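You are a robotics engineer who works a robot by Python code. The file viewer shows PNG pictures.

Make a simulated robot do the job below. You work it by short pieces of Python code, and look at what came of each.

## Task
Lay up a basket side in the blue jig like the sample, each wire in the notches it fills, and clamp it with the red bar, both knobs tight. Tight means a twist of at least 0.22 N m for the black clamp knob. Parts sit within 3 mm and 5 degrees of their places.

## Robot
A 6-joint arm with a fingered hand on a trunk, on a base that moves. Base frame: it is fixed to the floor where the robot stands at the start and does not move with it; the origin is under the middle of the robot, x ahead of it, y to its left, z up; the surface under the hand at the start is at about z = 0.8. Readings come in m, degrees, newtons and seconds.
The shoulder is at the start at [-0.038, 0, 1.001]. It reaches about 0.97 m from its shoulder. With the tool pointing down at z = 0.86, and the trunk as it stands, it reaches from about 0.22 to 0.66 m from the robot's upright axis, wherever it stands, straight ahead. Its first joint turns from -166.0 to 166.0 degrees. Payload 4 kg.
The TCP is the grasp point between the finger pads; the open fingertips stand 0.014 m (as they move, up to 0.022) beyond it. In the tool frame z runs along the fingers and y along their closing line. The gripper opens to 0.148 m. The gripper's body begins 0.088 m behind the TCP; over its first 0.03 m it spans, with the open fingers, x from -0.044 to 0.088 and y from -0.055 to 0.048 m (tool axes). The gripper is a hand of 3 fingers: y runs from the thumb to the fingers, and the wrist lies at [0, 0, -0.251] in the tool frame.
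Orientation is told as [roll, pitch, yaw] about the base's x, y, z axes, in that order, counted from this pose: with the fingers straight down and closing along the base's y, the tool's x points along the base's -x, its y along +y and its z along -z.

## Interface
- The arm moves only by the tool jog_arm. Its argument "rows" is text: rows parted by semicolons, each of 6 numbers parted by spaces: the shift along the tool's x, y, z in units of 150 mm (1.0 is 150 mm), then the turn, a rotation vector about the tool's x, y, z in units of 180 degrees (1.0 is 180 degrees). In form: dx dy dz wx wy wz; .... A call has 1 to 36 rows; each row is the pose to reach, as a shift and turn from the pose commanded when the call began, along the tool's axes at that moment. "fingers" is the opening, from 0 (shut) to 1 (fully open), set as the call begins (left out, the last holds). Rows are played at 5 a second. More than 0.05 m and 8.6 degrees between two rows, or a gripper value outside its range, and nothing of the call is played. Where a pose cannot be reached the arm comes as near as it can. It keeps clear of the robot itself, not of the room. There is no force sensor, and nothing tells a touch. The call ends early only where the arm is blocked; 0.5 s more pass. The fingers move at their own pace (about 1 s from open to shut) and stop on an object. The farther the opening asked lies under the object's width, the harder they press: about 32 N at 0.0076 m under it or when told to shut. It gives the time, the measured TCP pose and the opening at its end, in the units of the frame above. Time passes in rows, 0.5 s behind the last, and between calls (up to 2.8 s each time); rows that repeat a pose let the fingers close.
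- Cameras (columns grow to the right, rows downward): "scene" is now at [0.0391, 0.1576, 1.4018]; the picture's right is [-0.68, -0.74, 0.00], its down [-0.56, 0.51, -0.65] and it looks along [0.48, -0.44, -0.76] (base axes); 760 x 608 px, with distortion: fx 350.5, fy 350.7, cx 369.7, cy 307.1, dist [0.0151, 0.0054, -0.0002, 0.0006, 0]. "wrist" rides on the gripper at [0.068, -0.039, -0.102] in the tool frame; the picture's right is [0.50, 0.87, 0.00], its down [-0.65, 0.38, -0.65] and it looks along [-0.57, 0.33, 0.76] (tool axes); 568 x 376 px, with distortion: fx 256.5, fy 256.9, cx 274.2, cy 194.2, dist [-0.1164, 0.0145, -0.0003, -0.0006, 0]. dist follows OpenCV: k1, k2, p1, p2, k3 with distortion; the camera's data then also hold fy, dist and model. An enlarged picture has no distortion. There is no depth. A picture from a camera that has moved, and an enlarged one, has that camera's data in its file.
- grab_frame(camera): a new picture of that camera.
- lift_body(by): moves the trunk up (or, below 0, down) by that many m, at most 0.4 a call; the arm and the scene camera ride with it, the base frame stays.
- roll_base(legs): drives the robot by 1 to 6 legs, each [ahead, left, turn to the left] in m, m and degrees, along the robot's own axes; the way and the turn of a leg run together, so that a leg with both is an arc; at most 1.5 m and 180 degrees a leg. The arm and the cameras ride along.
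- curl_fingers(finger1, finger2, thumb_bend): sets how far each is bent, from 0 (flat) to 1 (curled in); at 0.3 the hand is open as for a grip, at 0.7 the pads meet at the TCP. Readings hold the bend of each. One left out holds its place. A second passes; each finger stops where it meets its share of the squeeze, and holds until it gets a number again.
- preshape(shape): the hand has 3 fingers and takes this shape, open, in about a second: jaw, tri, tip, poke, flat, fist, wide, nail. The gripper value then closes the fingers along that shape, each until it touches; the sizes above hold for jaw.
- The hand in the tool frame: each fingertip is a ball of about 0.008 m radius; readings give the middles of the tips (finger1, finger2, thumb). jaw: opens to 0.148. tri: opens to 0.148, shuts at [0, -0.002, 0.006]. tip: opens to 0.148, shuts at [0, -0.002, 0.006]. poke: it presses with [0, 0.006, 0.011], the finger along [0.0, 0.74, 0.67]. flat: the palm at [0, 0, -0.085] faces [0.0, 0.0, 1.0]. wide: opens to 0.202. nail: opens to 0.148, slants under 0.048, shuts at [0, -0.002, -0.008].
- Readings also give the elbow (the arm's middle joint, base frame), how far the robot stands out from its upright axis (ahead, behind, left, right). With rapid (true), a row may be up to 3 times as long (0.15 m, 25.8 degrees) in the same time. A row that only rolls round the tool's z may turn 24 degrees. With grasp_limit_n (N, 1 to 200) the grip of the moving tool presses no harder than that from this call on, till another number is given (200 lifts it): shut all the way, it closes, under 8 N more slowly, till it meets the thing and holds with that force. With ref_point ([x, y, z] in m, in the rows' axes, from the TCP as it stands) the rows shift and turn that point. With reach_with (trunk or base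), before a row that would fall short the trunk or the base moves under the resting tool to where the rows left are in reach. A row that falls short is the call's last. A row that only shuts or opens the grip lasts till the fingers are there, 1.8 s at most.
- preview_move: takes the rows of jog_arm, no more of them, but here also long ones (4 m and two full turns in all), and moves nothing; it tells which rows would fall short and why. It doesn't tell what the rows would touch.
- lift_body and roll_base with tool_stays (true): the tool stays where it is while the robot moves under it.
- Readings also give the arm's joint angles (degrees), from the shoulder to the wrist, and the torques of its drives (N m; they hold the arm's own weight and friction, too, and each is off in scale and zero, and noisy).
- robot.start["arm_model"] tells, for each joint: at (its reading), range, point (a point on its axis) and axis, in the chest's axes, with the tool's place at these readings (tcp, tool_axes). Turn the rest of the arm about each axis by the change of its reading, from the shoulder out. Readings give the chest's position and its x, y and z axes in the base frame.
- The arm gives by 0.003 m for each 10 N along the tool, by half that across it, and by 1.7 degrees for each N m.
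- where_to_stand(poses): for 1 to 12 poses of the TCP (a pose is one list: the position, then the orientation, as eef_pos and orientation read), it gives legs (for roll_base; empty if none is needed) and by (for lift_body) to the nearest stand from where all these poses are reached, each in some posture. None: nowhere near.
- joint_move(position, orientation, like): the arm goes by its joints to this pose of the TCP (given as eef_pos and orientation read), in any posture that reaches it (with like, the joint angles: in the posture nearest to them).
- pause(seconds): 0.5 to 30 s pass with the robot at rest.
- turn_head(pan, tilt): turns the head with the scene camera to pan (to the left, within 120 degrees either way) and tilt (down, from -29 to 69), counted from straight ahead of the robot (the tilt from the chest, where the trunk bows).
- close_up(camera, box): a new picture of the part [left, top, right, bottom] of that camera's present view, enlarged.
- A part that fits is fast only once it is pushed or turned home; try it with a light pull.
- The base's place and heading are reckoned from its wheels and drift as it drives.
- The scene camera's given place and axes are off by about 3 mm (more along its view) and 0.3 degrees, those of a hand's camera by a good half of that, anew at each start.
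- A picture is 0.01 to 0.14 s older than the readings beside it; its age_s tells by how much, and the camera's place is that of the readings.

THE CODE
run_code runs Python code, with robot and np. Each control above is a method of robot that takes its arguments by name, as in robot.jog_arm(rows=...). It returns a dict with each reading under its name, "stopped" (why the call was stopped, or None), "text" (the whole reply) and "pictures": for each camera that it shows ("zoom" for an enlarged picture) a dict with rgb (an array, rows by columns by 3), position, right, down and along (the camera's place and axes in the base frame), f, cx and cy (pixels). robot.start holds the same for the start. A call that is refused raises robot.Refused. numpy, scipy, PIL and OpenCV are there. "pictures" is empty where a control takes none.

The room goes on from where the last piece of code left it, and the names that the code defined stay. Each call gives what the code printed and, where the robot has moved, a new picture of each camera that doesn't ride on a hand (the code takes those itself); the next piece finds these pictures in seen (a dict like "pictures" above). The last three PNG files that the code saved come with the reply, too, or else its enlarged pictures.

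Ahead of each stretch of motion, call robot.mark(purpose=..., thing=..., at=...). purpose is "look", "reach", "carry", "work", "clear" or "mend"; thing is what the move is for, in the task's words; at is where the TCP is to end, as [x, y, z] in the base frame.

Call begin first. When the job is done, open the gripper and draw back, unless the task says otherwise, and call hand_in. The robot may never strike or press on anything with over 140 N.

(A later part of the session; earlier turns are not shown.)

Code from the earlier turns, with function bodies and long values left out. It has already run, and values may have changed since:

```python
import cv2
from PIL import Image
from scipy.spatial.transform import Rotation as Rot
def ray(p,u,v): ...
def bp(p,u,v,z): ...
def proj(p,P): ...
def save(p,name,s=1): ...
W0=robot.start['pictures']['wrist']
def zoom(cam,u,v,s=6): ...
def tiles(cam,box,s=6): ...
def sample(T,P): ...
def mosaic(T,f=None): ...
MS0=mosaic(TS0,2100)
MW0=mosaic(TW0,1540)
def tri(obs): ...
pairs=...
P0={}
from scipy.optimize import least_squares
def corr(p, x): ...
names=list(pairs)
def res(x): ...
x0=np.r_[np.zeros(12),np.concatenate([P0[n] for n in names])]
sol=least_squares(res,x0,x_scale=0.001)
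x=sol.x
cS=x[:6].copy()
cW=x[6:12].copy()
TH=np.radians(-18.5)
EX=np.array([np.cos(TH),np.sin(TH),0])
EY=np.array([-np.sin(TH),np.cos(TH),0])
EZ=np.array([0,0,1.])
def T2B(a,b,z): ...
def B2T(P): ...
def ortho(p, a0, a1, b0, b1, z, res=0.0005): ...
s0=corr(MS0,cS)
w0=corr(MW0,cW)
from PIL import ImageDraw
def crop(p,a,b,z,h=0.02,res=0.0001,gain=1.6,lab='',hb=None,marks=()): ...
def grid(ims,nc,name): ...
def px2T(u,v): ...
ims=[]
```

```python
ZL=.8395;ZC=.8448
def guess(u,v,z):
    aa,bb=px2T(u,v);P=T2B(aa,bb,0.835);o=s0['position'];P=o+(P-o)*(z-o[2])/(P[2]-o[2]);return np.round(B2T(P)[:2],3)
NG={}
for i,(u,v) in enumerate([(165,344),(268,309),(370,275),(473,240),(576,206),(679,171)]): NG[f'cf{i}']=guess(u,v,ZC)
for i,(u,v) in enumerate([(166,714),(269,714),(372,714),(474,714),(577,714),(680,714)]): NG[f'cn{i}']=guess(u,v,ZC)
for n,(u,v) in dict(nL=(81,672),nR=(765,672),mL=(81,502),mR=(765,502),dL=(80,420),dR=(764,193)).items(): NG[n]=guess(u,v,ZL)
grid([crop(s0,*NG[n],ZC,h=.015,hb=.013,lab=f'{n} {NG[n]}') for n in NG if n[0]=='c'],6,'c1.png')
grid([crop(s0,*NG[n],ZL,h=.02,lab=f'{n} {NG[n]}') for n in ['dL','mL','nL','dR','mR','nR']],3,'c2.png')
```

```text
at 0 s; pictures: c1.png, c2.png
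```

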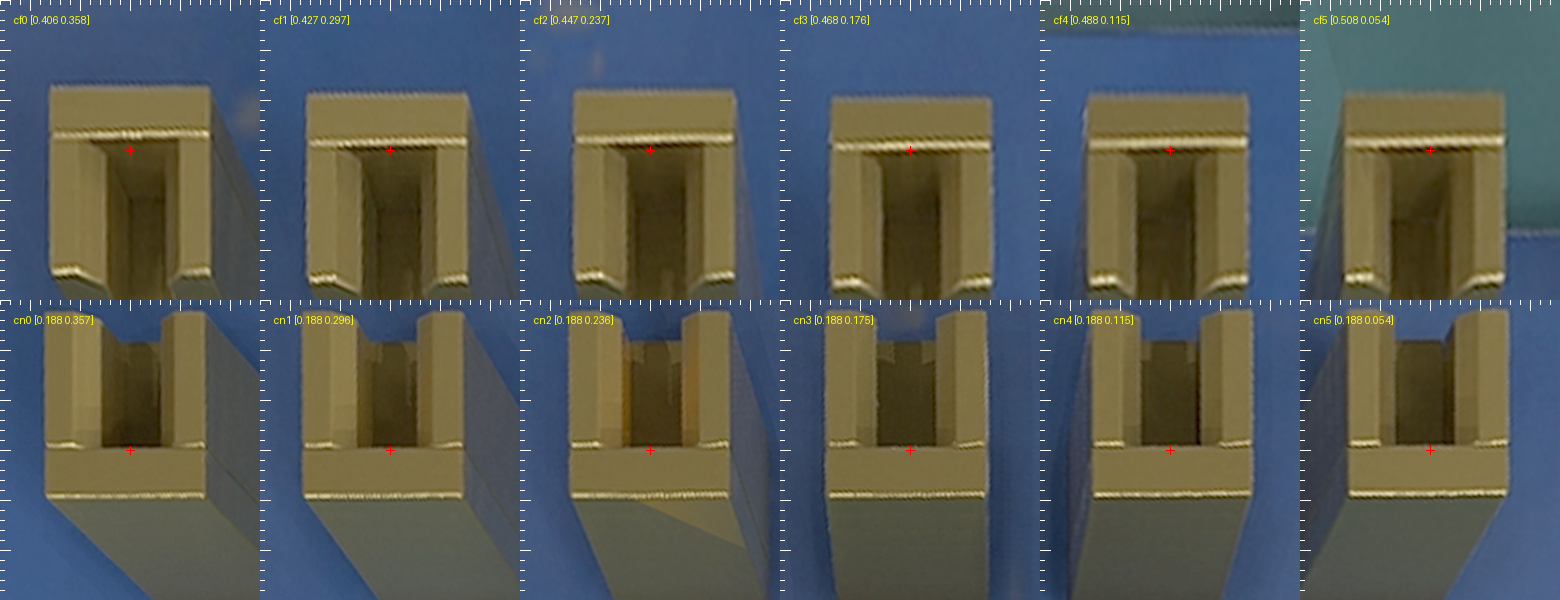

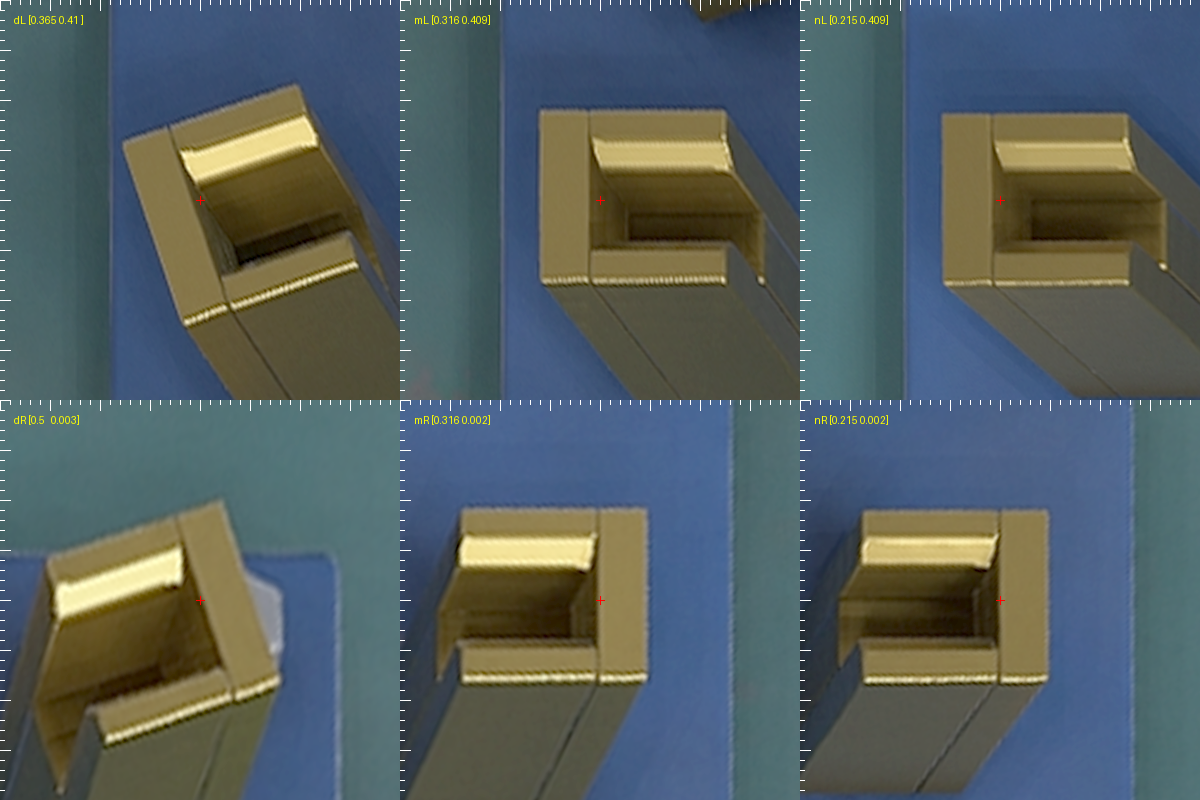

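```python
NOT=dict(c0=((.1883,.35745),(.4073,.358)),c1=((.1883,.2967),(.4276,.29725)),c2=((.1883,.236),(.4479,.23655)),c3=((.18835,.17535),(.4683,.17585)),c4=((.1884,.1147),(.4886,.11515)),c5=((.1885,.05415),(.5088,.05455)),
 near=((.215,.4097),(.2153,.0021)),mid=((.31625,.410),(.31645,.0022)),diag=((.3632,.4101),(.49915,.0024)))
XB={n:x[12+3*i:15+3*i].copy() for i,n in enumerate(names)}
WG={n:np.round(B2T(XB[n]),4) for n in XB if n[0]=='w'}
WG['w7n']=np.round(B2T(bp(s0,1276*2,398*2,.8218)),4);WG['w9n']=np.round(B2T(bp(s0,1327*2,333*2,.8218)),4)
ims=[]
for e in 'fn':
  for p in (s0,w0):
    for i in range(1,10):
        n=f'w{i}{e}'
        g=WG.get(n,np.array([.166,-.3464,.8226]))
        ims.append(crop(p,*g,h=.009,lab=f'{n} {g[0]:.4f} {g[1]:.4f}',gain=1.2))
grid(ims,9,'c1.png')
```

```text
at 0 s; pictures: c1.png
```

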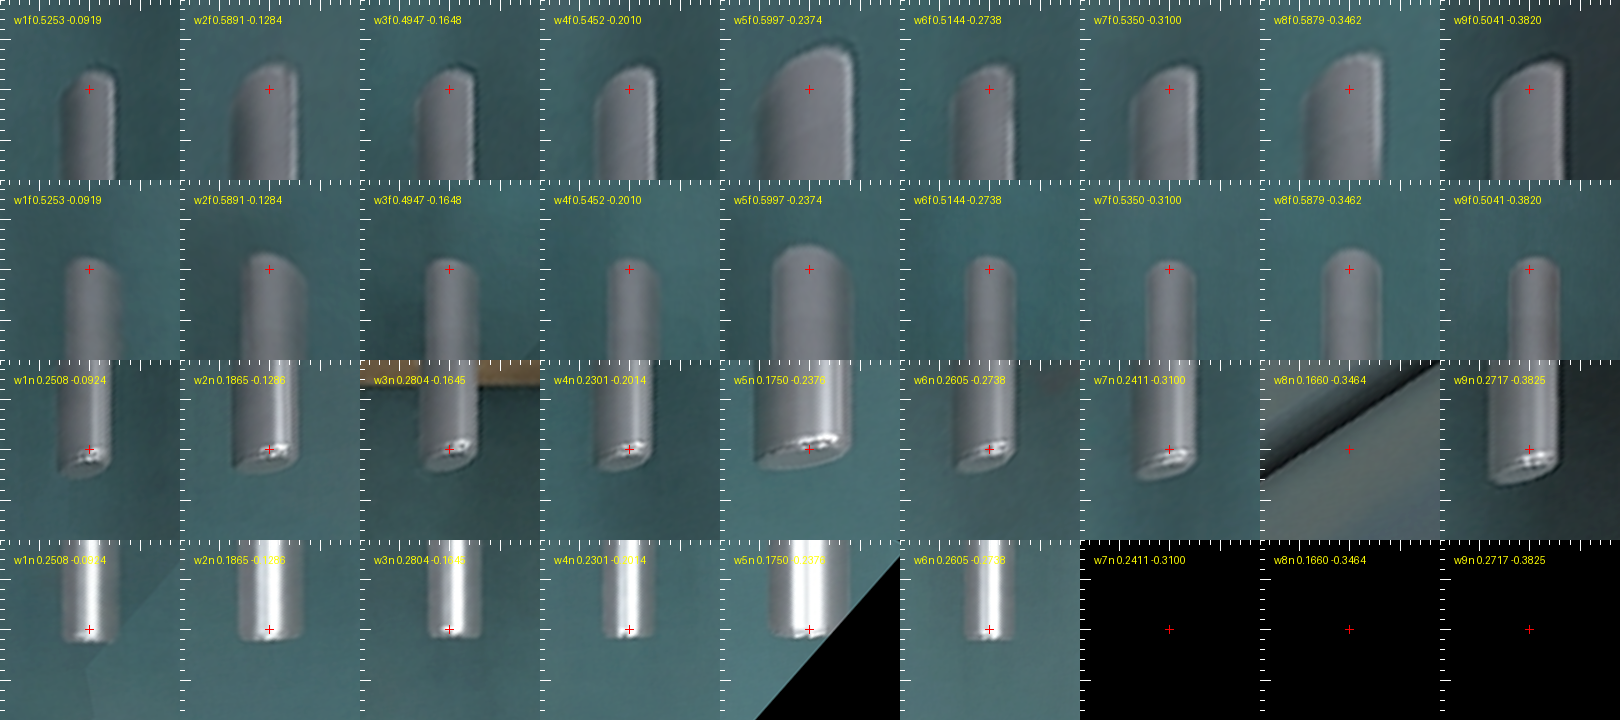

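```python
WIRE={1:(.3875,-.0922,.005,.2753),2:(.3873,-.1285,.006,.403),3:(.3872,-.1648,.005,.215),4:(.3872,-.2012,.005,.3155),5:(.3871,-.2375,.008,.4247),6:(.387,-.2738,.005,.255),7:(.387,-.3100,.005,.295),8:(.3865,-.3463,.006,.403),9:(.3869,-.3824,.005,.235)}
D0=np.diag([-1.,1,-1])
def Rt(yaw,roll=0,pitch=0): return Rot.from_euler('xyz',[roll,pitch,yaw],degrees=True).as_matrix()@D0
CMD=dict(P=np.array(robot.start['eef_pos'],float),o=np.array([0,0,-0.05]))
LAST=dict(r=robot.start)
def Ro(o): return Rt(o[2],o[0],o[1])
def rows_of(poses):
    Pc=CMD['P'];Rc=Ro(CMD['o']);out=[]
    for P,o in poses:
        d=Rc.T@(np.array(P)-Pc)/.15;w=Rot.from_matrix(Rc.T@Ro(o)).as_rotvec()/np.pi
        out.append(' '.join(f'{v:.6f}' for v in np.r_[d,w]))
    return '; '.join(out)
def path(wps,blend=0.04,vmax=0.042,wmax=8.0,acc=0.014,vend=0.005,v0=0.008):
    # wps: [(P,o)], from the commanded pose; rounded corners, eased speed
    k=vmax/wmax
    Q=[np.r_[CMD['P'],CMD['o']*k]]+[np.r_[P,(np.array([0,0,o]) if np.isscalar(o) else np.array(o))*k] for P,o in wps]
    nrm=lambda d:max(np.linalg.norm(d[:3]),np.linalg.norm(d[3:]))
    pts=[Q[0]]
    for i in range(1,len(Q)-1):
        bl=blend[i-1] if isinstance(blend,(list,tuple)) else blend
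        l0=nrm(Q[i]-Q[i-1]);l1=nrm(Q[i+1]-Q[i])
        s=Q[i]+(Q[i-1]-Q[i])*min(bl/l0,.5);e=Q[i]+(Q[i+1]-Q[i])*min(bl/l1,.5)
        for t in np.linspace(0,1,15): pts.append((1-t)**2*s+2*t*(1-t)*Q[i]+t*t*e)
    pts.append(Q[-1]);pts=np.array(pts)
    S=np.r_[0,np.cumsum([nrm(d)+1e-12 for d in np.diff(pts,axis=0)])];L=S[-1]
    for n in range(1,200):
        v=np.minimum(np.minimum(v0+acc*np.arange(n),vend+acc*.7*np.arange(n)[::-1]),vmax)
        if v.sum()>=L: break
    s=np.cumsum(v)*L/v.sum()
    X=np.stack([np.interp(s,S,pts[:,j]) for j in range(6)],1)
    return [(q[:3],q[3:]/k) for q in X]
def show(r):
    print('t',r['time'],'T',B2T(r['eef_pos']),'err mm',np.round((B2T(r['eef_pos'])-B2T(CMD['P']))*1000,1),'ori',r['orientation'],'open',r['opening'],'stop',r['stopped'])
    print('  q',r['joint angles'],'tau',r['joint torques'],'tips',r['fingertips'],'chest',r['chest position'])
def play(poses,quiet=False,**kw):
    r=robot.jog_arm(rows=rows_of(poses),**kw)
    CMD['P']=np.array(poses[-1][0],float);CMD['o']=np.array(poses[-1][1],float);LAST['r']=r
    if not quiet: show(r)
    if r['stopped']: print(r['text']); raise RuntimeError('stopped')
    return r
def hold(n=1): return [(CMD['P'].copy(),CMD['o'].copy())]*n
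def TB(a,b,z): return T2B(a,b,z)
for nm,(aa,bb,z,yw) in dict(w8=(.387,-.343,.83,-18.5),near=(.215,.206,.84,-108.5),mid=(.316,.206,.84,-108.5),diag=(.431,.206,.84,-90),c0=(.28,.36,.845,-18.5),bar=(.387,-.44,.84,-18.5),kL=(.591,.401,.82,-18.5),kR=(.583,.311,.82,-18.5),sR=(.266,.0135,.86,-18.5),sL=(.266,.40,.86,-18.5)).items():
    r=robot.where_to_stand(poses=[list(TB(aa,bb,z))+[0,0,yw]]);print(nm,TB(aa,bb,z),r['text'][:200])
pp=path([(TB(.3865,-.3426,.94),-18.5),(TB(.3865,-.3426,.875),-18.5)]);print(len(pp))
print(robot.preview_move(rows=rows_of(pp))['text'])
```

```text
w8 [ 0.2582 -0.4481  0.83  ] legs: []
by: 0.0
near [0.2693 0.1271 0.84  ] legs: []
by: 0.0
mid [0.365  0.0951 0.84  ] legs: []
by: 0.0
diag [0.4741 0.0586 0.84  ] legs: []
by: 0.0
c0 [0.3798 0.2526 0.845 ] legs: []
by: 0.0
bar [ 0.2274 -0.5401  0.84  ] legs: [[0.0, -0.075, 0.0]]
by: 0.0
kL [0.6877 0.1928 0.82  ] legs: [[0.15, 0.075, 0.0]]
by: -0.1
kR [0.6516 0.1099 0.82  ] legs: [[0.15, 0.0, 0.0]]
by: -0.1
sR [ 0.2565 -0.0716  0.86  ] legs: []
by: 0.0
sL [0.3792 0.2949 0.86  ] legs: []
by: 0.0
11
every row is in reach
fingertips at the last pose, as now bent (base frame): [[0.204, -0.386, 0.868], [0.339, -0.431, 0.869], [0.232, -0.525, 0.868]]
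at 0 s; pictures: scene
```

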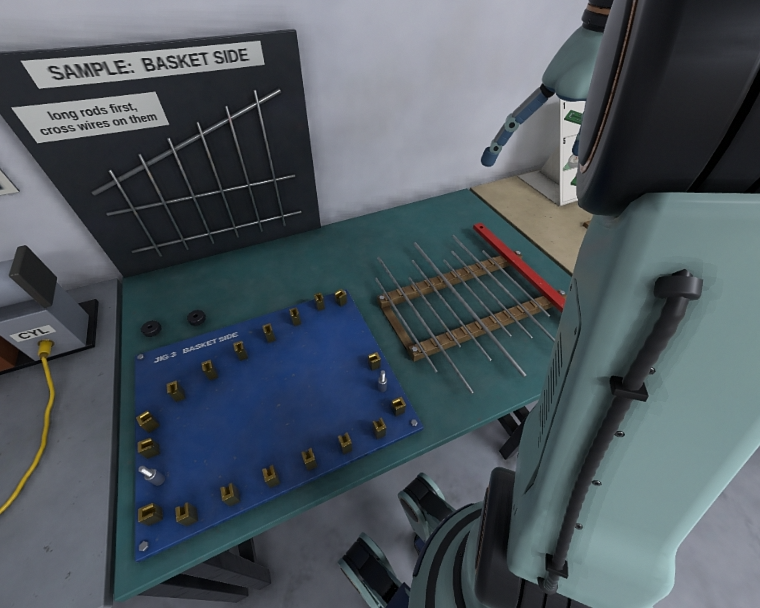

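```python
for nm,(aa,bb,z,o) in dict(bar=(.387,-.432,.835,[0,0,-18.5]),kR=(.583,.311,.82,[0,0,-18.5]),kL=(.591,.401,.82,[0,0,-18.5]),kLt=(.591,.401,.82,[0,-15,15])).items():
    r=robot.preview_move(rows=rows_of([(TB(aa,bb,z+.1),np.array(o)),(TB(aa,bb,z),np.array(o))]));print(nm,r['text'])
```

```text
bar every row is in reach
fingertips at the last pose, as now bent (base frame): [[0.176, -0.471, 0.828], [0.311, -0.516, 0.829], [0.205, -0.61, 0.828]]
kR every row is in reach
fingertips at the last pose, as now bent (base frame): [[0.597, 0.172, 0.814], [0.732, 0.127, 0.814], [0.626, 0.033, 0.814]]
kL would fall short: row 1, 2 (row 1: the arm is stretched; short by 0.071 m and 2.0 degrees; no clear posture reaches the last pose from here; it does with the base 0.1 m ahead and 0.0 to the left; it does with the tool turned by [13.0, -27.0, 0.0] degrees about the base axes; with reach_with the robot looks for a place from which the rows are in reach)
fingertips at the last pose, as now bent (base frame): [[0.633, 0.255, 0.814], [0.768, 0.21, 0.814], [0.662, 0.116, 0.814]]
kLt every row is in reach
fingertips at the last pose, as now bent (base frame): [[0.612, 0.216, 0.796], [0.745, 0.251, 0.832], [0.71, 0.115, 0.814]]
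at 0 s; pictures: scene
```

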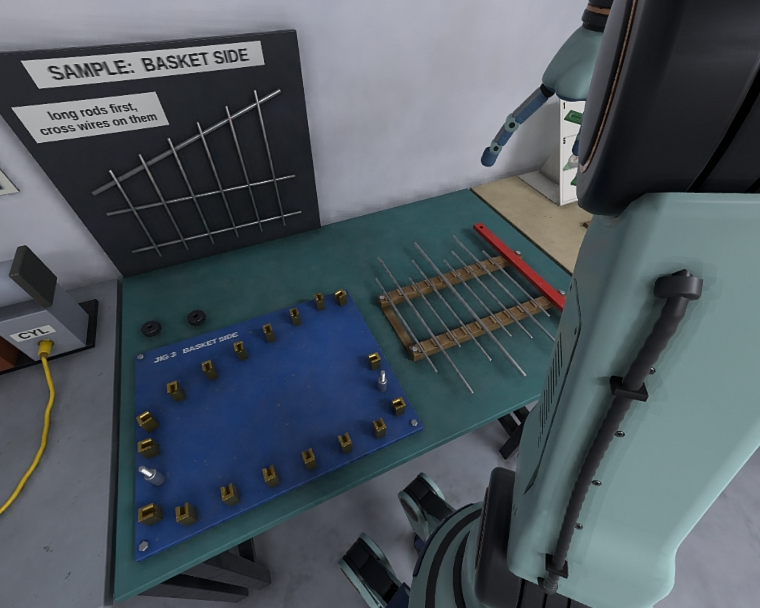

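```python
aa,bb=WIRE[2][:2];bb+=.0037
robot.mark(purpose='reach',thing='long rod',at=list(TB(aa,bb,.831)))
r=play(path([(TB(aa,bb,.96),-18.5),(TB(aa,bb,.87),-18.5)],blend=.06),fingers=.026/.148)
print(r['pictures'].keys());print(r['text'])
w=robot.grab_frame(camera='wrist')['pictures']['wrist'];save(w,'w.png',2)
```

```text
t 2.9 T [ 0.387  -0.1239  0.8716] err mm [-0.3  0.9  1.6] ori [0.0, 0.2, -18.4] open 0.0246 stop None
  q [35.6, 11.2, 0.0, 114.3, 9.1, 45.8, -113.2] tau [1.91, -15.78, -0.3, -5.12, 0.0, 0.01, 0.02] tips [[0.0164, 0.01, 0.0059], [-0.0169, 0.01, 0.0061], [0.0004, -0.0209, 0.0052]] chest [-0.0671, -0.0003, 1.0068]
dict_keys([])
time: 2.9
eef_pos: [0.3277, -0.2403, 0.8716]
orientation: [0.0, 0.2, -18.4]
opening: 0.0246
shape: jaw
bend: [0.64, 0.64, 0.63]
fingertips: [[0.0164, 0.01, 0.0059], [-0.0169, 0.01, 0.0061], [0.0004, -0.0209, 0.0052]]
joint angles: [35.6, 11.2, 0.0, 114.3, 9.1, 45.8, -113.2]
joint torques: [1.91, -15.78, -0.3, -5.12, 0.0, 0.01, 0.02]
elbow: [0.121, -0.0647, 1.3365]
joints allow a turn about the tool's z of: [280.0, -60.0]
trunk travel left (down, up): [-0.15, 0.167]
robot x, y, heading: [0.0008, -0.0019, -0.2]
stands out: [0.39, 0.316, 0.356, 0.305]
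chest position: [-0.0671, -0.0003, 1.0068]
chest axes: [[0.9806, 0.0, -0.196], [0.0, 1.0, 0.0], [0.196, 0.0, 0.9806]]
head pan, tilt: [-42.5, 49.4]
at 3 s; pictures: scene, w.png
```

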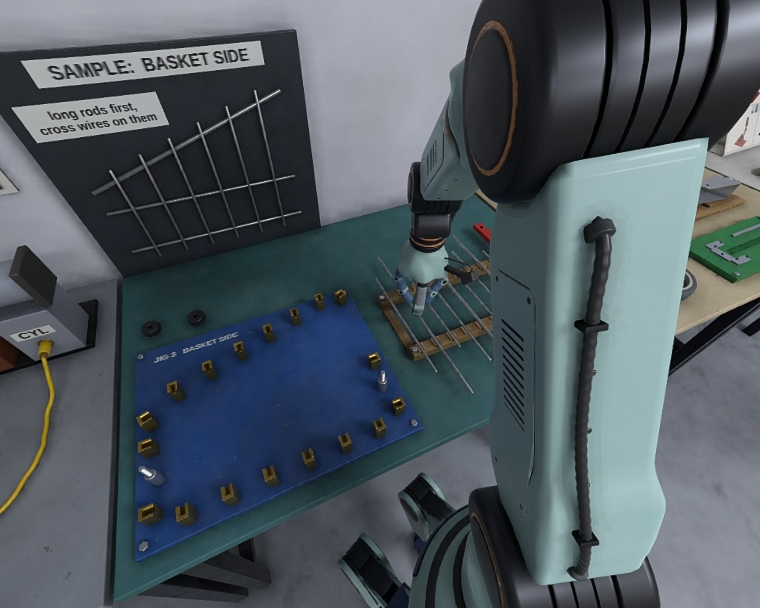

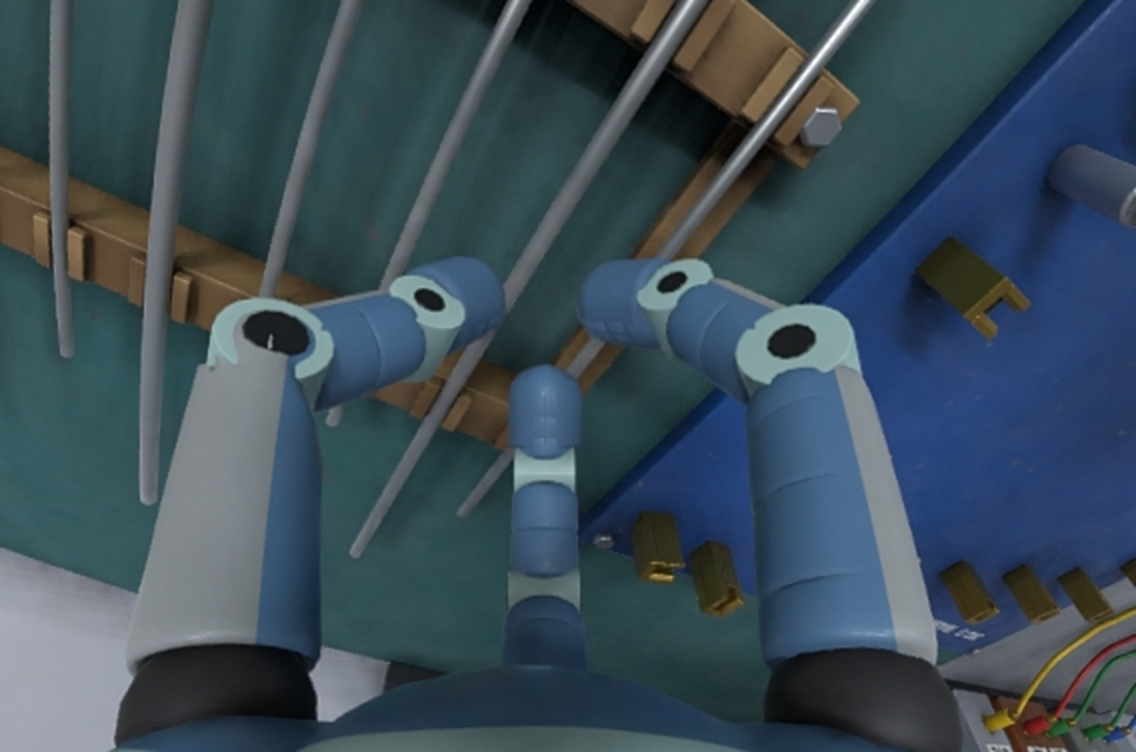

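```python
g=robot.grab_frame(camera='wrist');print({k:v for k,v in g.items() if k not in('pictures','text')})
TW1=tiles('wrist',[0,0,568,320],3);MW1=mosaic(TW1,770)
print({k:v for k,v in MW1.items() if k!='rgb'})
Zh=zoom('scene',425,295)
w1=corr(MW1,cW)
save(Zh,'zh.png',1.5);save(MW1,'mw1.png',0.7)
save(ortho(w1,0.24,0.62,-0.36,0.12,0.8222,0.0004),'o2.png')
```

```text
{'stopped': None, 'taken': ''}
{'position': array([ 0.2521, -0.256 ,  0.9734]), 'right': array([-0.2018,  0.9794,  0.0023]), 'down': array([0.7427, 0.1515, 0.6523]), 'along': array([ 0.6385,  0.1334, -0.7579]), 'f': 770, 'cx': 1042.2292191435768, 'cy': 750.5280773521756}
at 3 s; pictures: zh.png, mw1.png, o2.png
```

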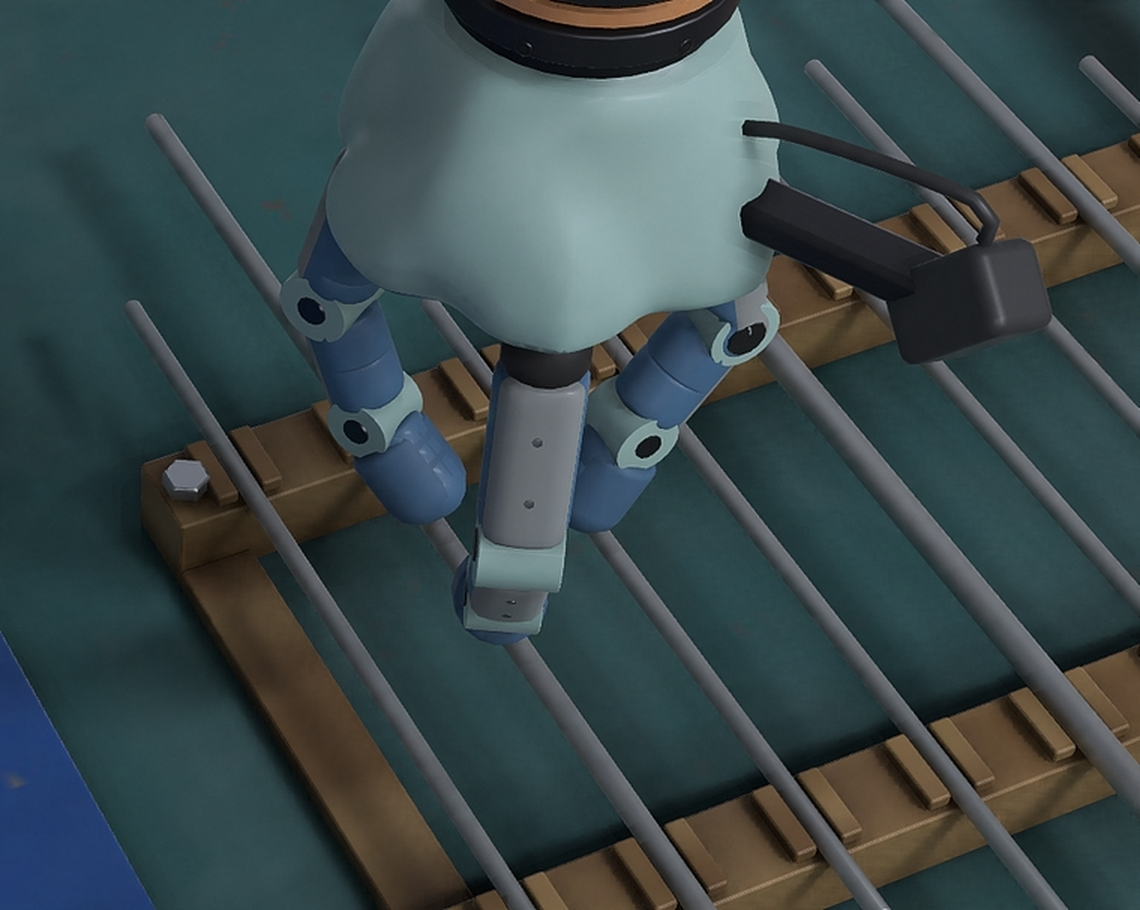

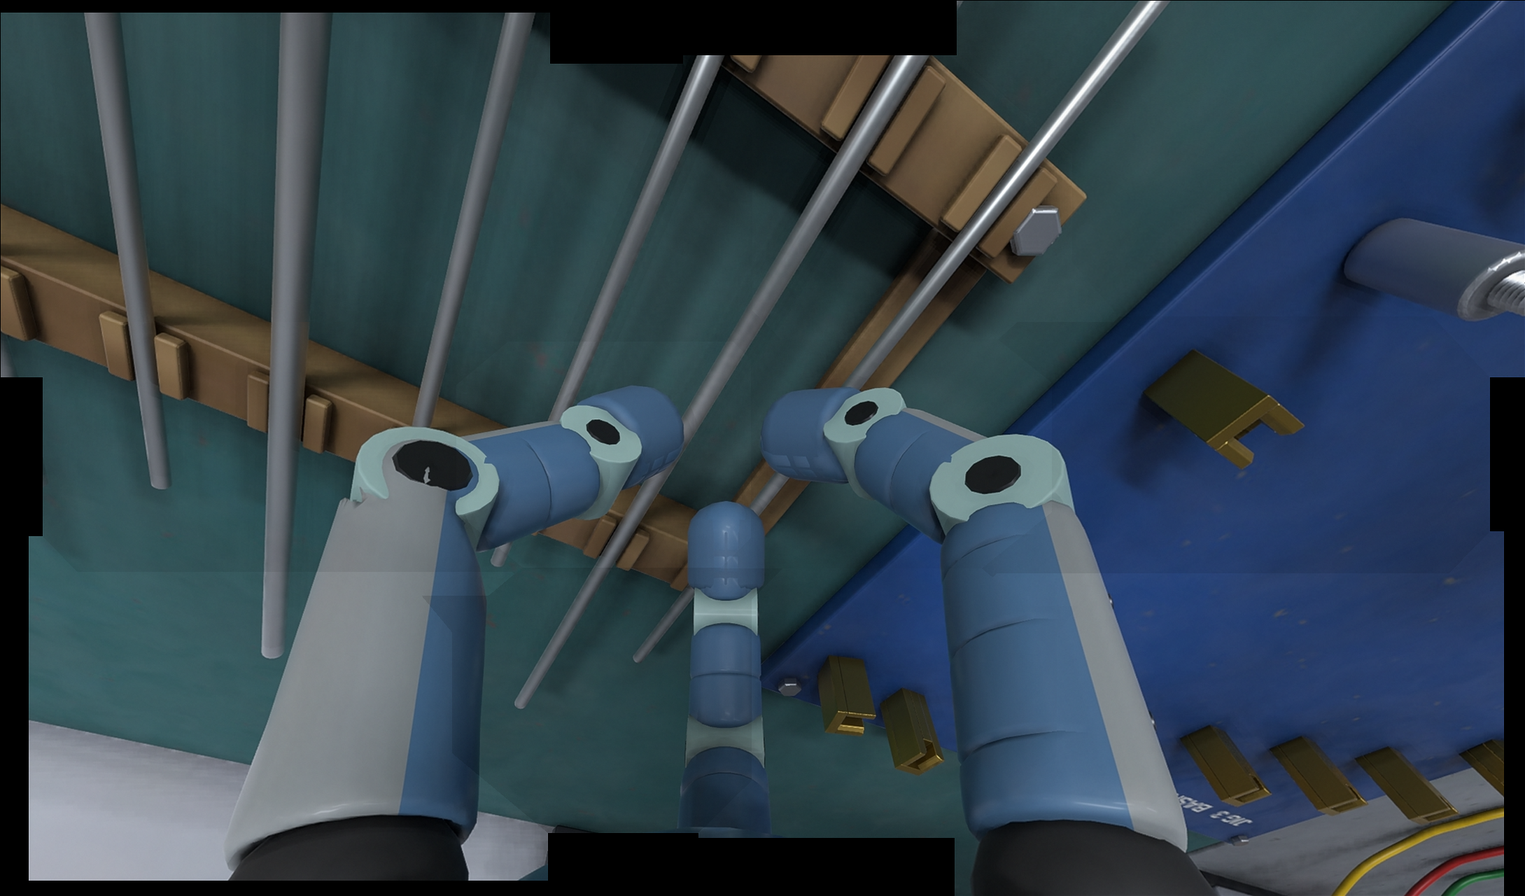

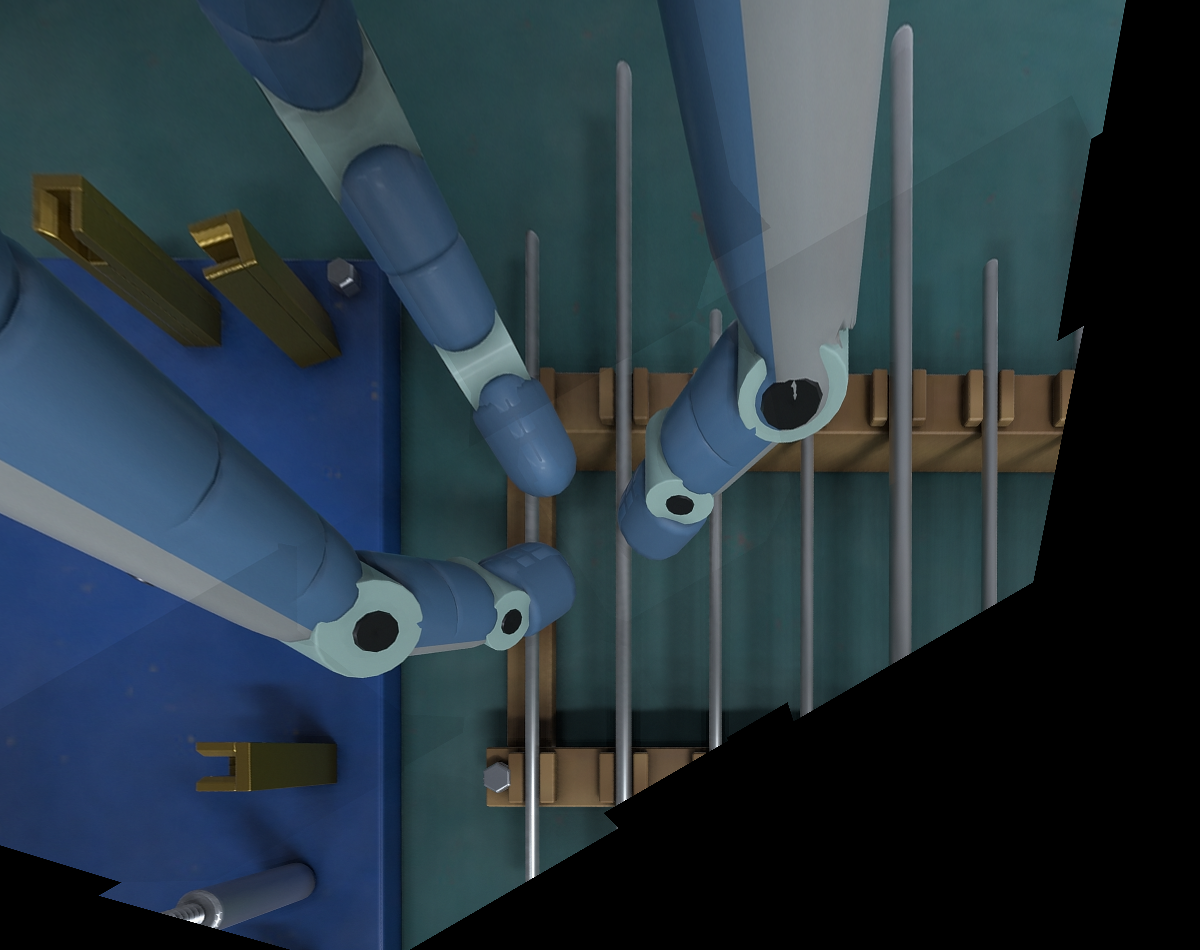

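```python
# nominal camera mount in tool frame, from the start reading
def camR(p):
    R=np.stack([p['right'],p['down'],p['along']],1);U,_,Vt=np.linalg.svd(R);return U@Vt
Rs=Rt(-0.05);print(Rs.T@(W0['position']-np.array(robot.start['eef_pos'])),'\n',Rs.T@camR(W0))
Rs1=Rt(-18.4,0,0.2);print(Rs1.T@(MW1['position']-np.array(LAST['r']['eef_pos'])),'\n',Rs1.T@camR(MW1))
L=dict(rb1=B2T(XB['rb1']),rb2=B2T(XB['rb2']),jbFR=B2T(bp(w0,863/.6,829/.6,.8124)),jbFL=B2T(XB['jbFL']),jbNR=B2T(XB['jbNR']),mR=np.array([.31645,.0022,ZL]),dR=np.array([.49915,.0024,ZL]),cf5=np.array([.5088,.05455,ZC]))
print(L)
ims=[]
for p in (s0,w0,w1):
    for n in ['rb2','jbFR','mR','dR','cf5']: ims.append(crop(p,*L[n],h=.015,lab=n))
grid(ims,5,'c1.png')
ims=[]
for i in (1,2,3,5,6):
    a_,b_,d_,l_=WIRE[i];ims.append(crop(w1,a_+l_/2,b_,.8193+d_/2,h=.012,lab=f'w{i}f',gain=1.2))
for i in (1,2,3,5,6):
    a_,b_,d_,l_=WIRE[i];ims.append(crop(w1,.33 if i<4 else .39,b_,.8193+d_/2,h=.012,lab=f'w{i}',gain=1.2))
grid(ims,5,'c2.png')
```

```text
[ 0.0665 -0.0393 -0.102 ] 
 [[ 0.5012 -0.6544 -0.5662]
 [ 0.8653  0.3795  0.3274]
 [ 0.0006 -0.6541  0.7564]]
[ 0.0671 -0.0388 -0.1016] 
 [[ 0.5007 -0.6546 -0.5664]
 [ 0.8656  0.3782  0.3281]
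 [-0.0006 -0.6546  0.756 ]]
{'rb1': array([ 0.4639, -0.0783,  0.8217]), 'rb2': array([ 0.312 , -0.0783,  0.8217]), 'jbFR': array([ 0.5223, -0.0086,  0.8124]), 'jbFL': array([0.5225, 0.4213, 0.8124]), 'jbNR': array([ 0.1837, -0.0085,  0.8124]), 'mR': array([0.3165, 0.0022, 0.8395]), 'dR': array([0.4991, 0.0024, 0.8395]), 'cf5': array([0.5088, 0.0546, 0.8448])}
at 3 s; pictures: c1.png, c2.png
```

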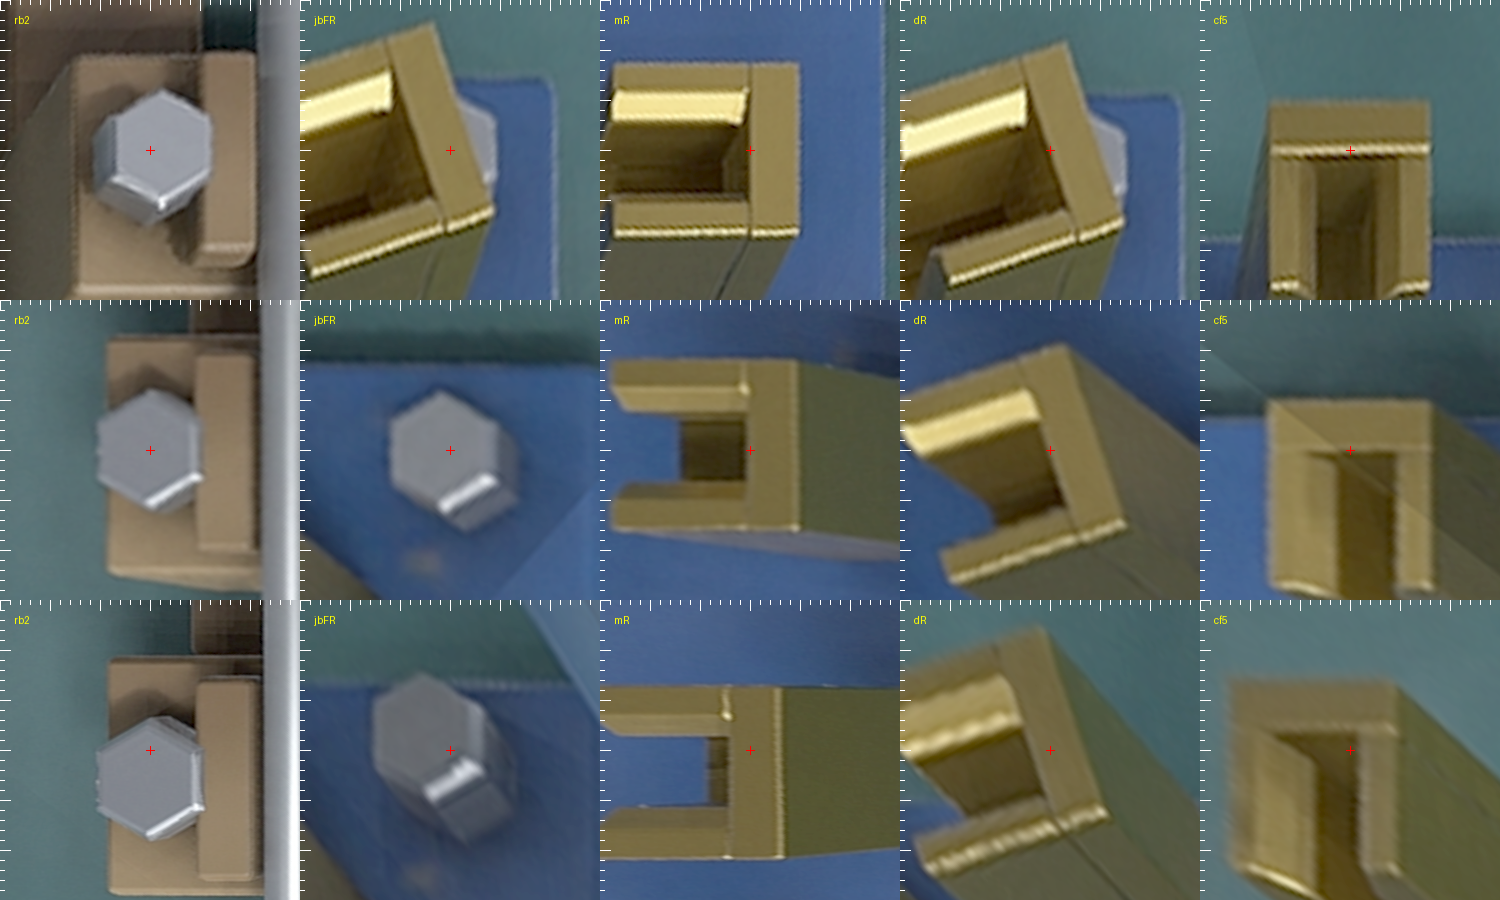

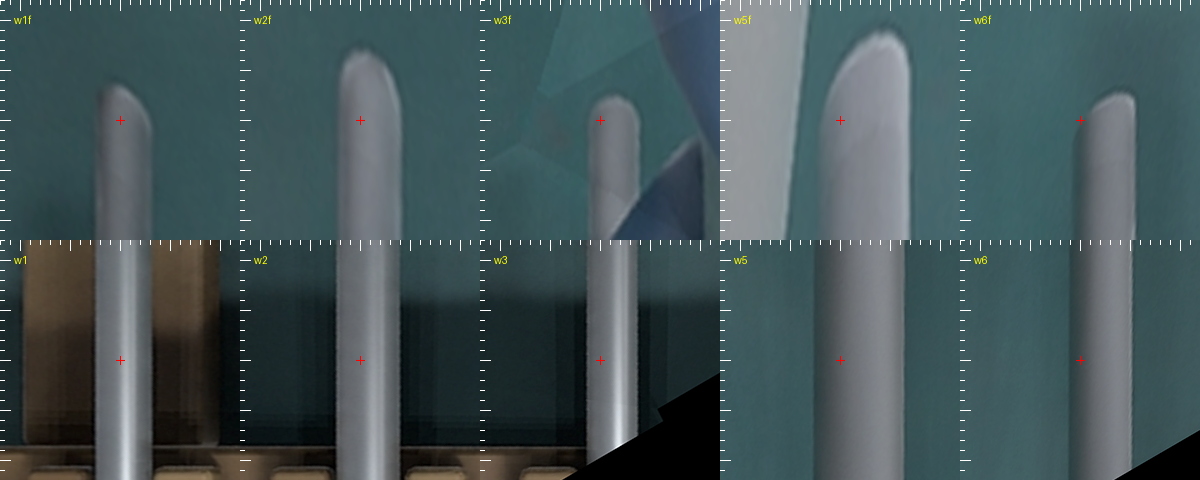

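```python
VIEWS=dict(s0=(MS0,'s'),w0=(MW0,'w'),w1=(MW1,'w'))
OBS=[]
def pick(vn,p,ln,c,px,py,h,sig=0.3,res=0.0001,hb=None):
    n=h/res;m=(hb or h)/res
    P=TB(c[0]-(py-n)*res,c[1]-(px-m)*res,c[2]);uv=proj(p,P)[0]
    dist=(P-p['position'])@p['along']
    OBS.append((vn,ln,uv,max(sig*1e-3*p['f']/dist*.8,0.6)))
for vn,p,dd in [('s0',s0,dict(rb2=(162,149),mR=(149,150.5),dR=(151,151),cf5=(150,151))),('w0',w0,dict(rb2=(150,149),jbFR=(140,150),mR=(150,144),dR=(149.5,149),cf5=(149.5,150))),('w1',w1,dict(rb2=(151,177.5),jbFR=(124,134.5),mR=(132,172),dR=(129.5,137),cf5=(114,130)))]:
    for n,q in dd.items(): pick(vn,p,n,L[n],*q,.015,.2)
for i,q in {1:(124.5,115),2:(130.5,97),3:(134.5,121),5:(145,98),6:(145,122)}.items():
    a_,b_,d_,l_=WIRE[i];pick('w1',w1,f'w{i}f',(a_+l_/2,b_,.8193+d_/2),*q,.012,.4)
for i,(X,Y) in enumerate(zip([93,95,92.5,94,92.5,91,91,92.5,95],[90,93,90,92,93,89,94,89,89]),1): pick('w0',w0,f'w{i}f',WG[f'w{i}f'],X,Y,.009)
for i,(X,Y) in enumerate(zip([90.5,90.5,95,89,90,89.5],[101,97,98,97,92,100]),1): pick('w0',w0,f'w{i}n',WG[f'w{i}n'],X,Y,.009)
for i,(X,Y) in enumerate(zip([88.5,85.5,86,86,84.5,84,84.5,83.5,88.5],[89,91,87,88,84,84,86,80,81]),1): pick('s0',s0,f'w{i}f',WG[f'w{i}f'],X,Y,.009)
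for i,X,Y in zip([1,2,3,4,5,6,7,9],[84.5,85.5,89,84,83,84,85,84.5],[107,103,101,102,97,103,110,114]): pick('s0',s0,f'w{i}n',WG[f'w{i}n'],X,Y,.009)
nm={'c0':('cn0','cf0'),'c1':('cn1','cf1'),'c2':('cn2','cf2'),'c3':('cn3','cf3'),'c4':('cn4','cf4'),'c5':('cn5','cf5'),'near':('nL','nR'),'mid':('mL','mR'),'diag':('dL','dR')}
LM={}
for k,ns in nm.items():
    for n,ab in zip(ns,NOT[k]):
        LM[n]=np.array([*ab,ZC if k[0]=='c' else ZL])
        if n not in L: pick('s0',s0,n,LM[n],100,100,.01,.2)
for n in WG: LM[n]=WG[n].copy()
for n in ('rb2','jbFR'): LM[n]=L[n].copy()
for n in ('jbFL','jbNR','rb1','rb3','studR','kL','kR'):
    LM[n]=B2T(XB[n]);OBS.append(('s0',n,np.array(pairs[n][0])*2.,2.5));OBS.append(('w0',n,np.array(pairs[n][1])/.6,2.5))
ims=[crop(w0,*LM[n],h=.015,lab=n) for n in ['cf0','cf1','cf2','cf3','cf4','nR']]
grid(ims,6,'c1.png')
GROUPS=[[(n,0) for n in LM if n[:2] in('cf','cn')],[(n,0) for n in ('nL','nR','mL','mR','dL','dR')],[(n,0) for n in('jbFL','jbNR','jbFR')],[(n,0) for n in('rb1','rb2','rb3')],[('kL',0),('kR',0)],[(n,WIRE[int(n[1])][2]/2) for n in WG]]
CAL={}
def BA(sw=(.0004,.06),ss=(.0002,.03),verbose=True):
    ln=list(LM);vn=list(VIEWS);nv=len(vn)
    byv={v:[o for o in OBS if o[0]==v] for v in vn}
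    idx={v:[ln.index(o[1]) for o in byv[v]] for v in vn};uv={v:np.array([o[2] for o in byv[v]]) for v in vn};sg={v:np.array([o[3] for o in byv[v]])[:,None] for v in vn}
    def f(x):
        X=x[12+6*nv:].reshape(-1,3);XB_=T2B(X[:,0],X[:,1],X[:,2]);r=[x[:3]/.003,x[3:6]/np.radians(.3),x[6:9]/.0017,x[9:12]/np.radians(.17)]
        for i,v in enumerate(vn):
            p,t=VIEWS[v];e=x[12+6*i:18+6*i];s=sw if t=='w' else ss
            r+=[e[:3]/s[0],e[3:]/np.radians(s[1])]
            if len(idx[v]): r.append(((proj(corr(p,(x[:6] if t=='s' else x[6:12])+e),XB_[idx[v]])-uv[v])/sg[v]).ravel())
        for g in GROUPS:
            z=np.array([X[ln.index(n),2]-o for n,o in g]);r.append((z-z.mean())/.0001)
        return np.concatenate(r)
    x0=np.r_[cS,cW,np.zeros(6*nv),np.concatenate([LM[n] for n in ln])]
    s=least_squares(f,x0,x_scale=.001,loss='soft_l1',f_scale=2);x=s.x
    cS[:]=x[:6];cW[:]=x[6:12]
    for i,n in enumerate(ln): LM[n]=x[12+6*nv+3*i:15+6*nv+3*i].copy()
    for i,v in enumerate(vn):
        p,t=VIEWS[v];e=x[12+6*i:18+6*i];CAL[v]=corr(p,(cS if t=='s' else cW)+e)
        if verbose: print(v,np.round(e[:3]*1e3,2),np.round(np.degrees(e[3:]),3),'rms',np.sqrt(np.mean(((proj(CAL[v],np.array([TB(*LM[o[1]]) for o in byv[v]]))-uv[v])/sg[v])**2)).round(2))
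    print('cS',cS[:3]*1e3,np.degrees(cS[3:]),'cW',cW[:3]*1e3,np.degrees(cW[3:]),'rms',np.sqrt(np.mean(s.fun**2)))
    C=np.linalg.inv(s.jac.T@s.jac);print('sd cW',np.sqrt(np.diag(C))[6:9]*1e3)
BA()
for n in LM: print(n,LM[n])
```

```text
s0 [ 0.   -0.01  0.01] [ 0.001  0.001 -0.001] rms 0.2
w0 [ 0.24 -0.03 -0.11] [-0.021  0.043  0.015] rms 0.29
w1 [-0.14  0.05  0.15] [ 0.028 -0.021 -0.022] rms 0.33
cS [ 0.1838 -3.3421  1.7391] [ 0.1328  0.0896 -0.091 ] cW [1.8575 0.366  0.5734] [ 0.05    0.1896 -0.0531] rms 0.2694168281062848
sd cW [1.4753 1.4767 1.4571]
cn0 [0.187  0.3531 0.8483]
cf0 [0.4034 0.3533 0.8483]
cn1 [0.187  0.2929 0.8483]
cf1 [0.4235 0.2932 0.8483]
cn2 [0.187  0.2328 0.8483]
cf2 [0.4436 0.2331 0.8483]
cn3 [0.187  0.1727 0.8483]
cf3 [0.4637 0.1731 0.8483]
cn4 [0.1871 0.1125 0.8483]
cf4 [0.4838 0.113  0.8483]
cn5 [0.1872 0.0525 0.8483]
cf5 [0.5037 0.053  0.8483]
nL [0.2134 0.4048 0.843 ]
nR [0.2138 0.0009 0.843 ]
mL [0.3135 0.4049 0.843 ]
mR [0.3139 0.0011 0.843 ]
dL [0.3598 0.4049 0.843 ]
dR [0.4943 0.0013 0.843 ]
w1f [ 0.5208 -0.0921  0.8249]
w1n [ 0.2474 -0.0926  0.8249]
w2f [ 0.5841 -0.1281  0.8254]
w2n [ 0.1841 -0.1287  0.8254]
w3f [ 0.4908 -0.1642  0.8249]
w3n [ 0.2774 -0.1646  0.8249]
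w4f [ 0.5408 -0.2002  0.8249]
w4n [ 0.2275 -0.2008  0.8249]
w5f [ 0.595  -0.236   0.8264]
w5n [ 0.1733 -0.237   0.8264]
w6f [ 0.5108 -0.2722  0.8249]
w6n [ 0.2576 -0.2727  0.8249]
w7f [ 0.5309 -0.3081  0.8249]
w8f [ 0.5841 -0.344   0.8254]
w9f [ 0.5009 -0.3801  0.8249]
w7n [ 0.2376 -0.3089  0.8249]
w9n [ 0.2676 -0.3808  0.8249]
rb2 [ 0.3091 -0.0795  0.8264]
jbFR [ 0.5169 -0.0089  0.8167]
jbFL [0.5162 0.4154 0.8167]
jbNR [ 0.182  -0.0098  0.8167]
rb1 [ 0.4591 -0.0788  0.8264]
rb3 [ 0.4592 -0.4551  0.8264]
studR [0.2641 0.0124 0.8706]
kL [0.5838 0.3954 0.8216]
kR [0.5763 0.3064 0.8216]
at 3 s; pictures: c1.png
```

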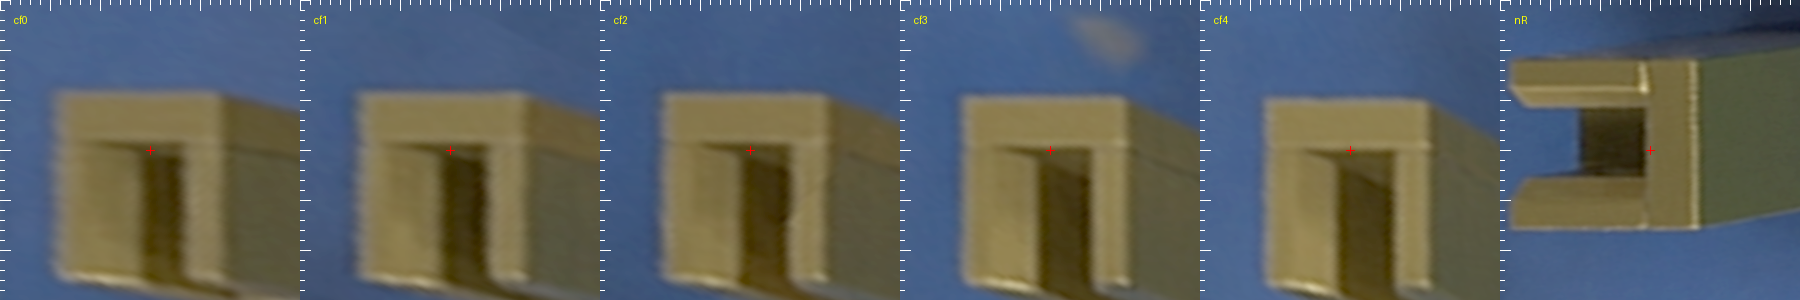

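```python
for n,q in dict(cf0=(139,141),cf1=(143,141),cf2=(146,142),cf3=(145,146),cf4=(146,148),nR=(149,145)).items():
    k,j=[(k,ns.index(n)) for k,ns in nm.items() if n in ns][0]
    pick('w0',w0,n,(*NOT[k][j],ZC if n[0]=='c' else ZL),*q,.015,.3)
BA()
MOUNT=np.array([.078*np.cos(np.pi/6),-.039,-.102])
el=np.arctan2(.6543,.7562)
al=np.array([-np.sin(el)*np.cos(np.pi/6),np.sin(el)*.5,np.cos(el)]);ri=np.array([.5,np.cos(np.pi/6),0]);RM=np.stack([ri,np.cross(al,ri),al],1)
def toolpose(pnom):
    R=camR(pnom)@RM.T;return np.array(pnom['position'])-R@MOUNT,R
def toolcam(p,c=None):
    q=dict(p);q.update(position=MOUNT,right=RM[:,0],down=RM[:,1],along=RM[:,2]);return corr(q,cW if c is None else c)
def circ(im,p,C,r,col=(255,0,0)):
    d=C-p['position'];D=np.linalg.norm(d);d/=D;e1=np.cross(d,[0.3,0.2,1]);e1/=np.linalg.norm(e1);e2=np.cross(d,e1)
    t=np.linspace(0,2*np.pi,60);rr=r*np.sqrt(1-(r/D)**2)
    uv=proj(p,C-d*r*r/D+rr*(np.outer(np.cos(t),e1)+np.outer(np.sin(t),e2)))
    cv2.polylines(im,[np.round(uv*16).astype(np.int32)],True,col,1,cv2.LINE_AA,4);return proj(p,C)[0]
def cut(im,c,h,s=1):
    M=np.array([[s,0,h*s-c[0]*s],[0,s,h*s-c[1]*s]],float);return cv2.warpAffine(im,M,(int(2*h*s),int(2*h*s)),flags=cv2.INTER_CUBIC)
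tips0=np.array(robot.start['fingertips']);tips1=np.array(LAST['r']['fingertips'])
ims=[]
for M,tp,h in ((MW0,tips0,250),(MW1,tips1,125)):
    p=toolcam(M);im=M['rgb'].copy();cs=[circ(im,p,t,.008) for t in tp];ims+=[cut(im,c,h,250/h) for c in cs]
zs=corr(Zh,cS);Pt,Rtl=toolpose(MW1);im=Zh['rgb'].copy();cs=[circ(im,zs,Pt+Rtl@t,.008) for t in tips1];ims+=[cut(im,c,62.5,4) for c in cs]
grid(ims,3,'c1.png')
```

```text
s0 [ 0.   -0.01  0.01] [ 0.001  0.001 -0.001] rms 0.21
w0 [ 0.29  0.02 -0.12] [-0.015  0.036  0.012] rms 0.29
w1 [-0.19  0.02  0.16] [ 0.022 -0.016 -0.021] rms 0.33
cS [ 0.2888 -3.3082  1.9508] [ 0.1534  0.0739 -0.1077] cW [1.7619 0.6344 0.738 ] [ 0.0585  0.1727 -0.0758] rms 0.27572896808227737
sd cW [1.4505 1.4502 1.4538]
at 3 s; pictures: c1.png
```

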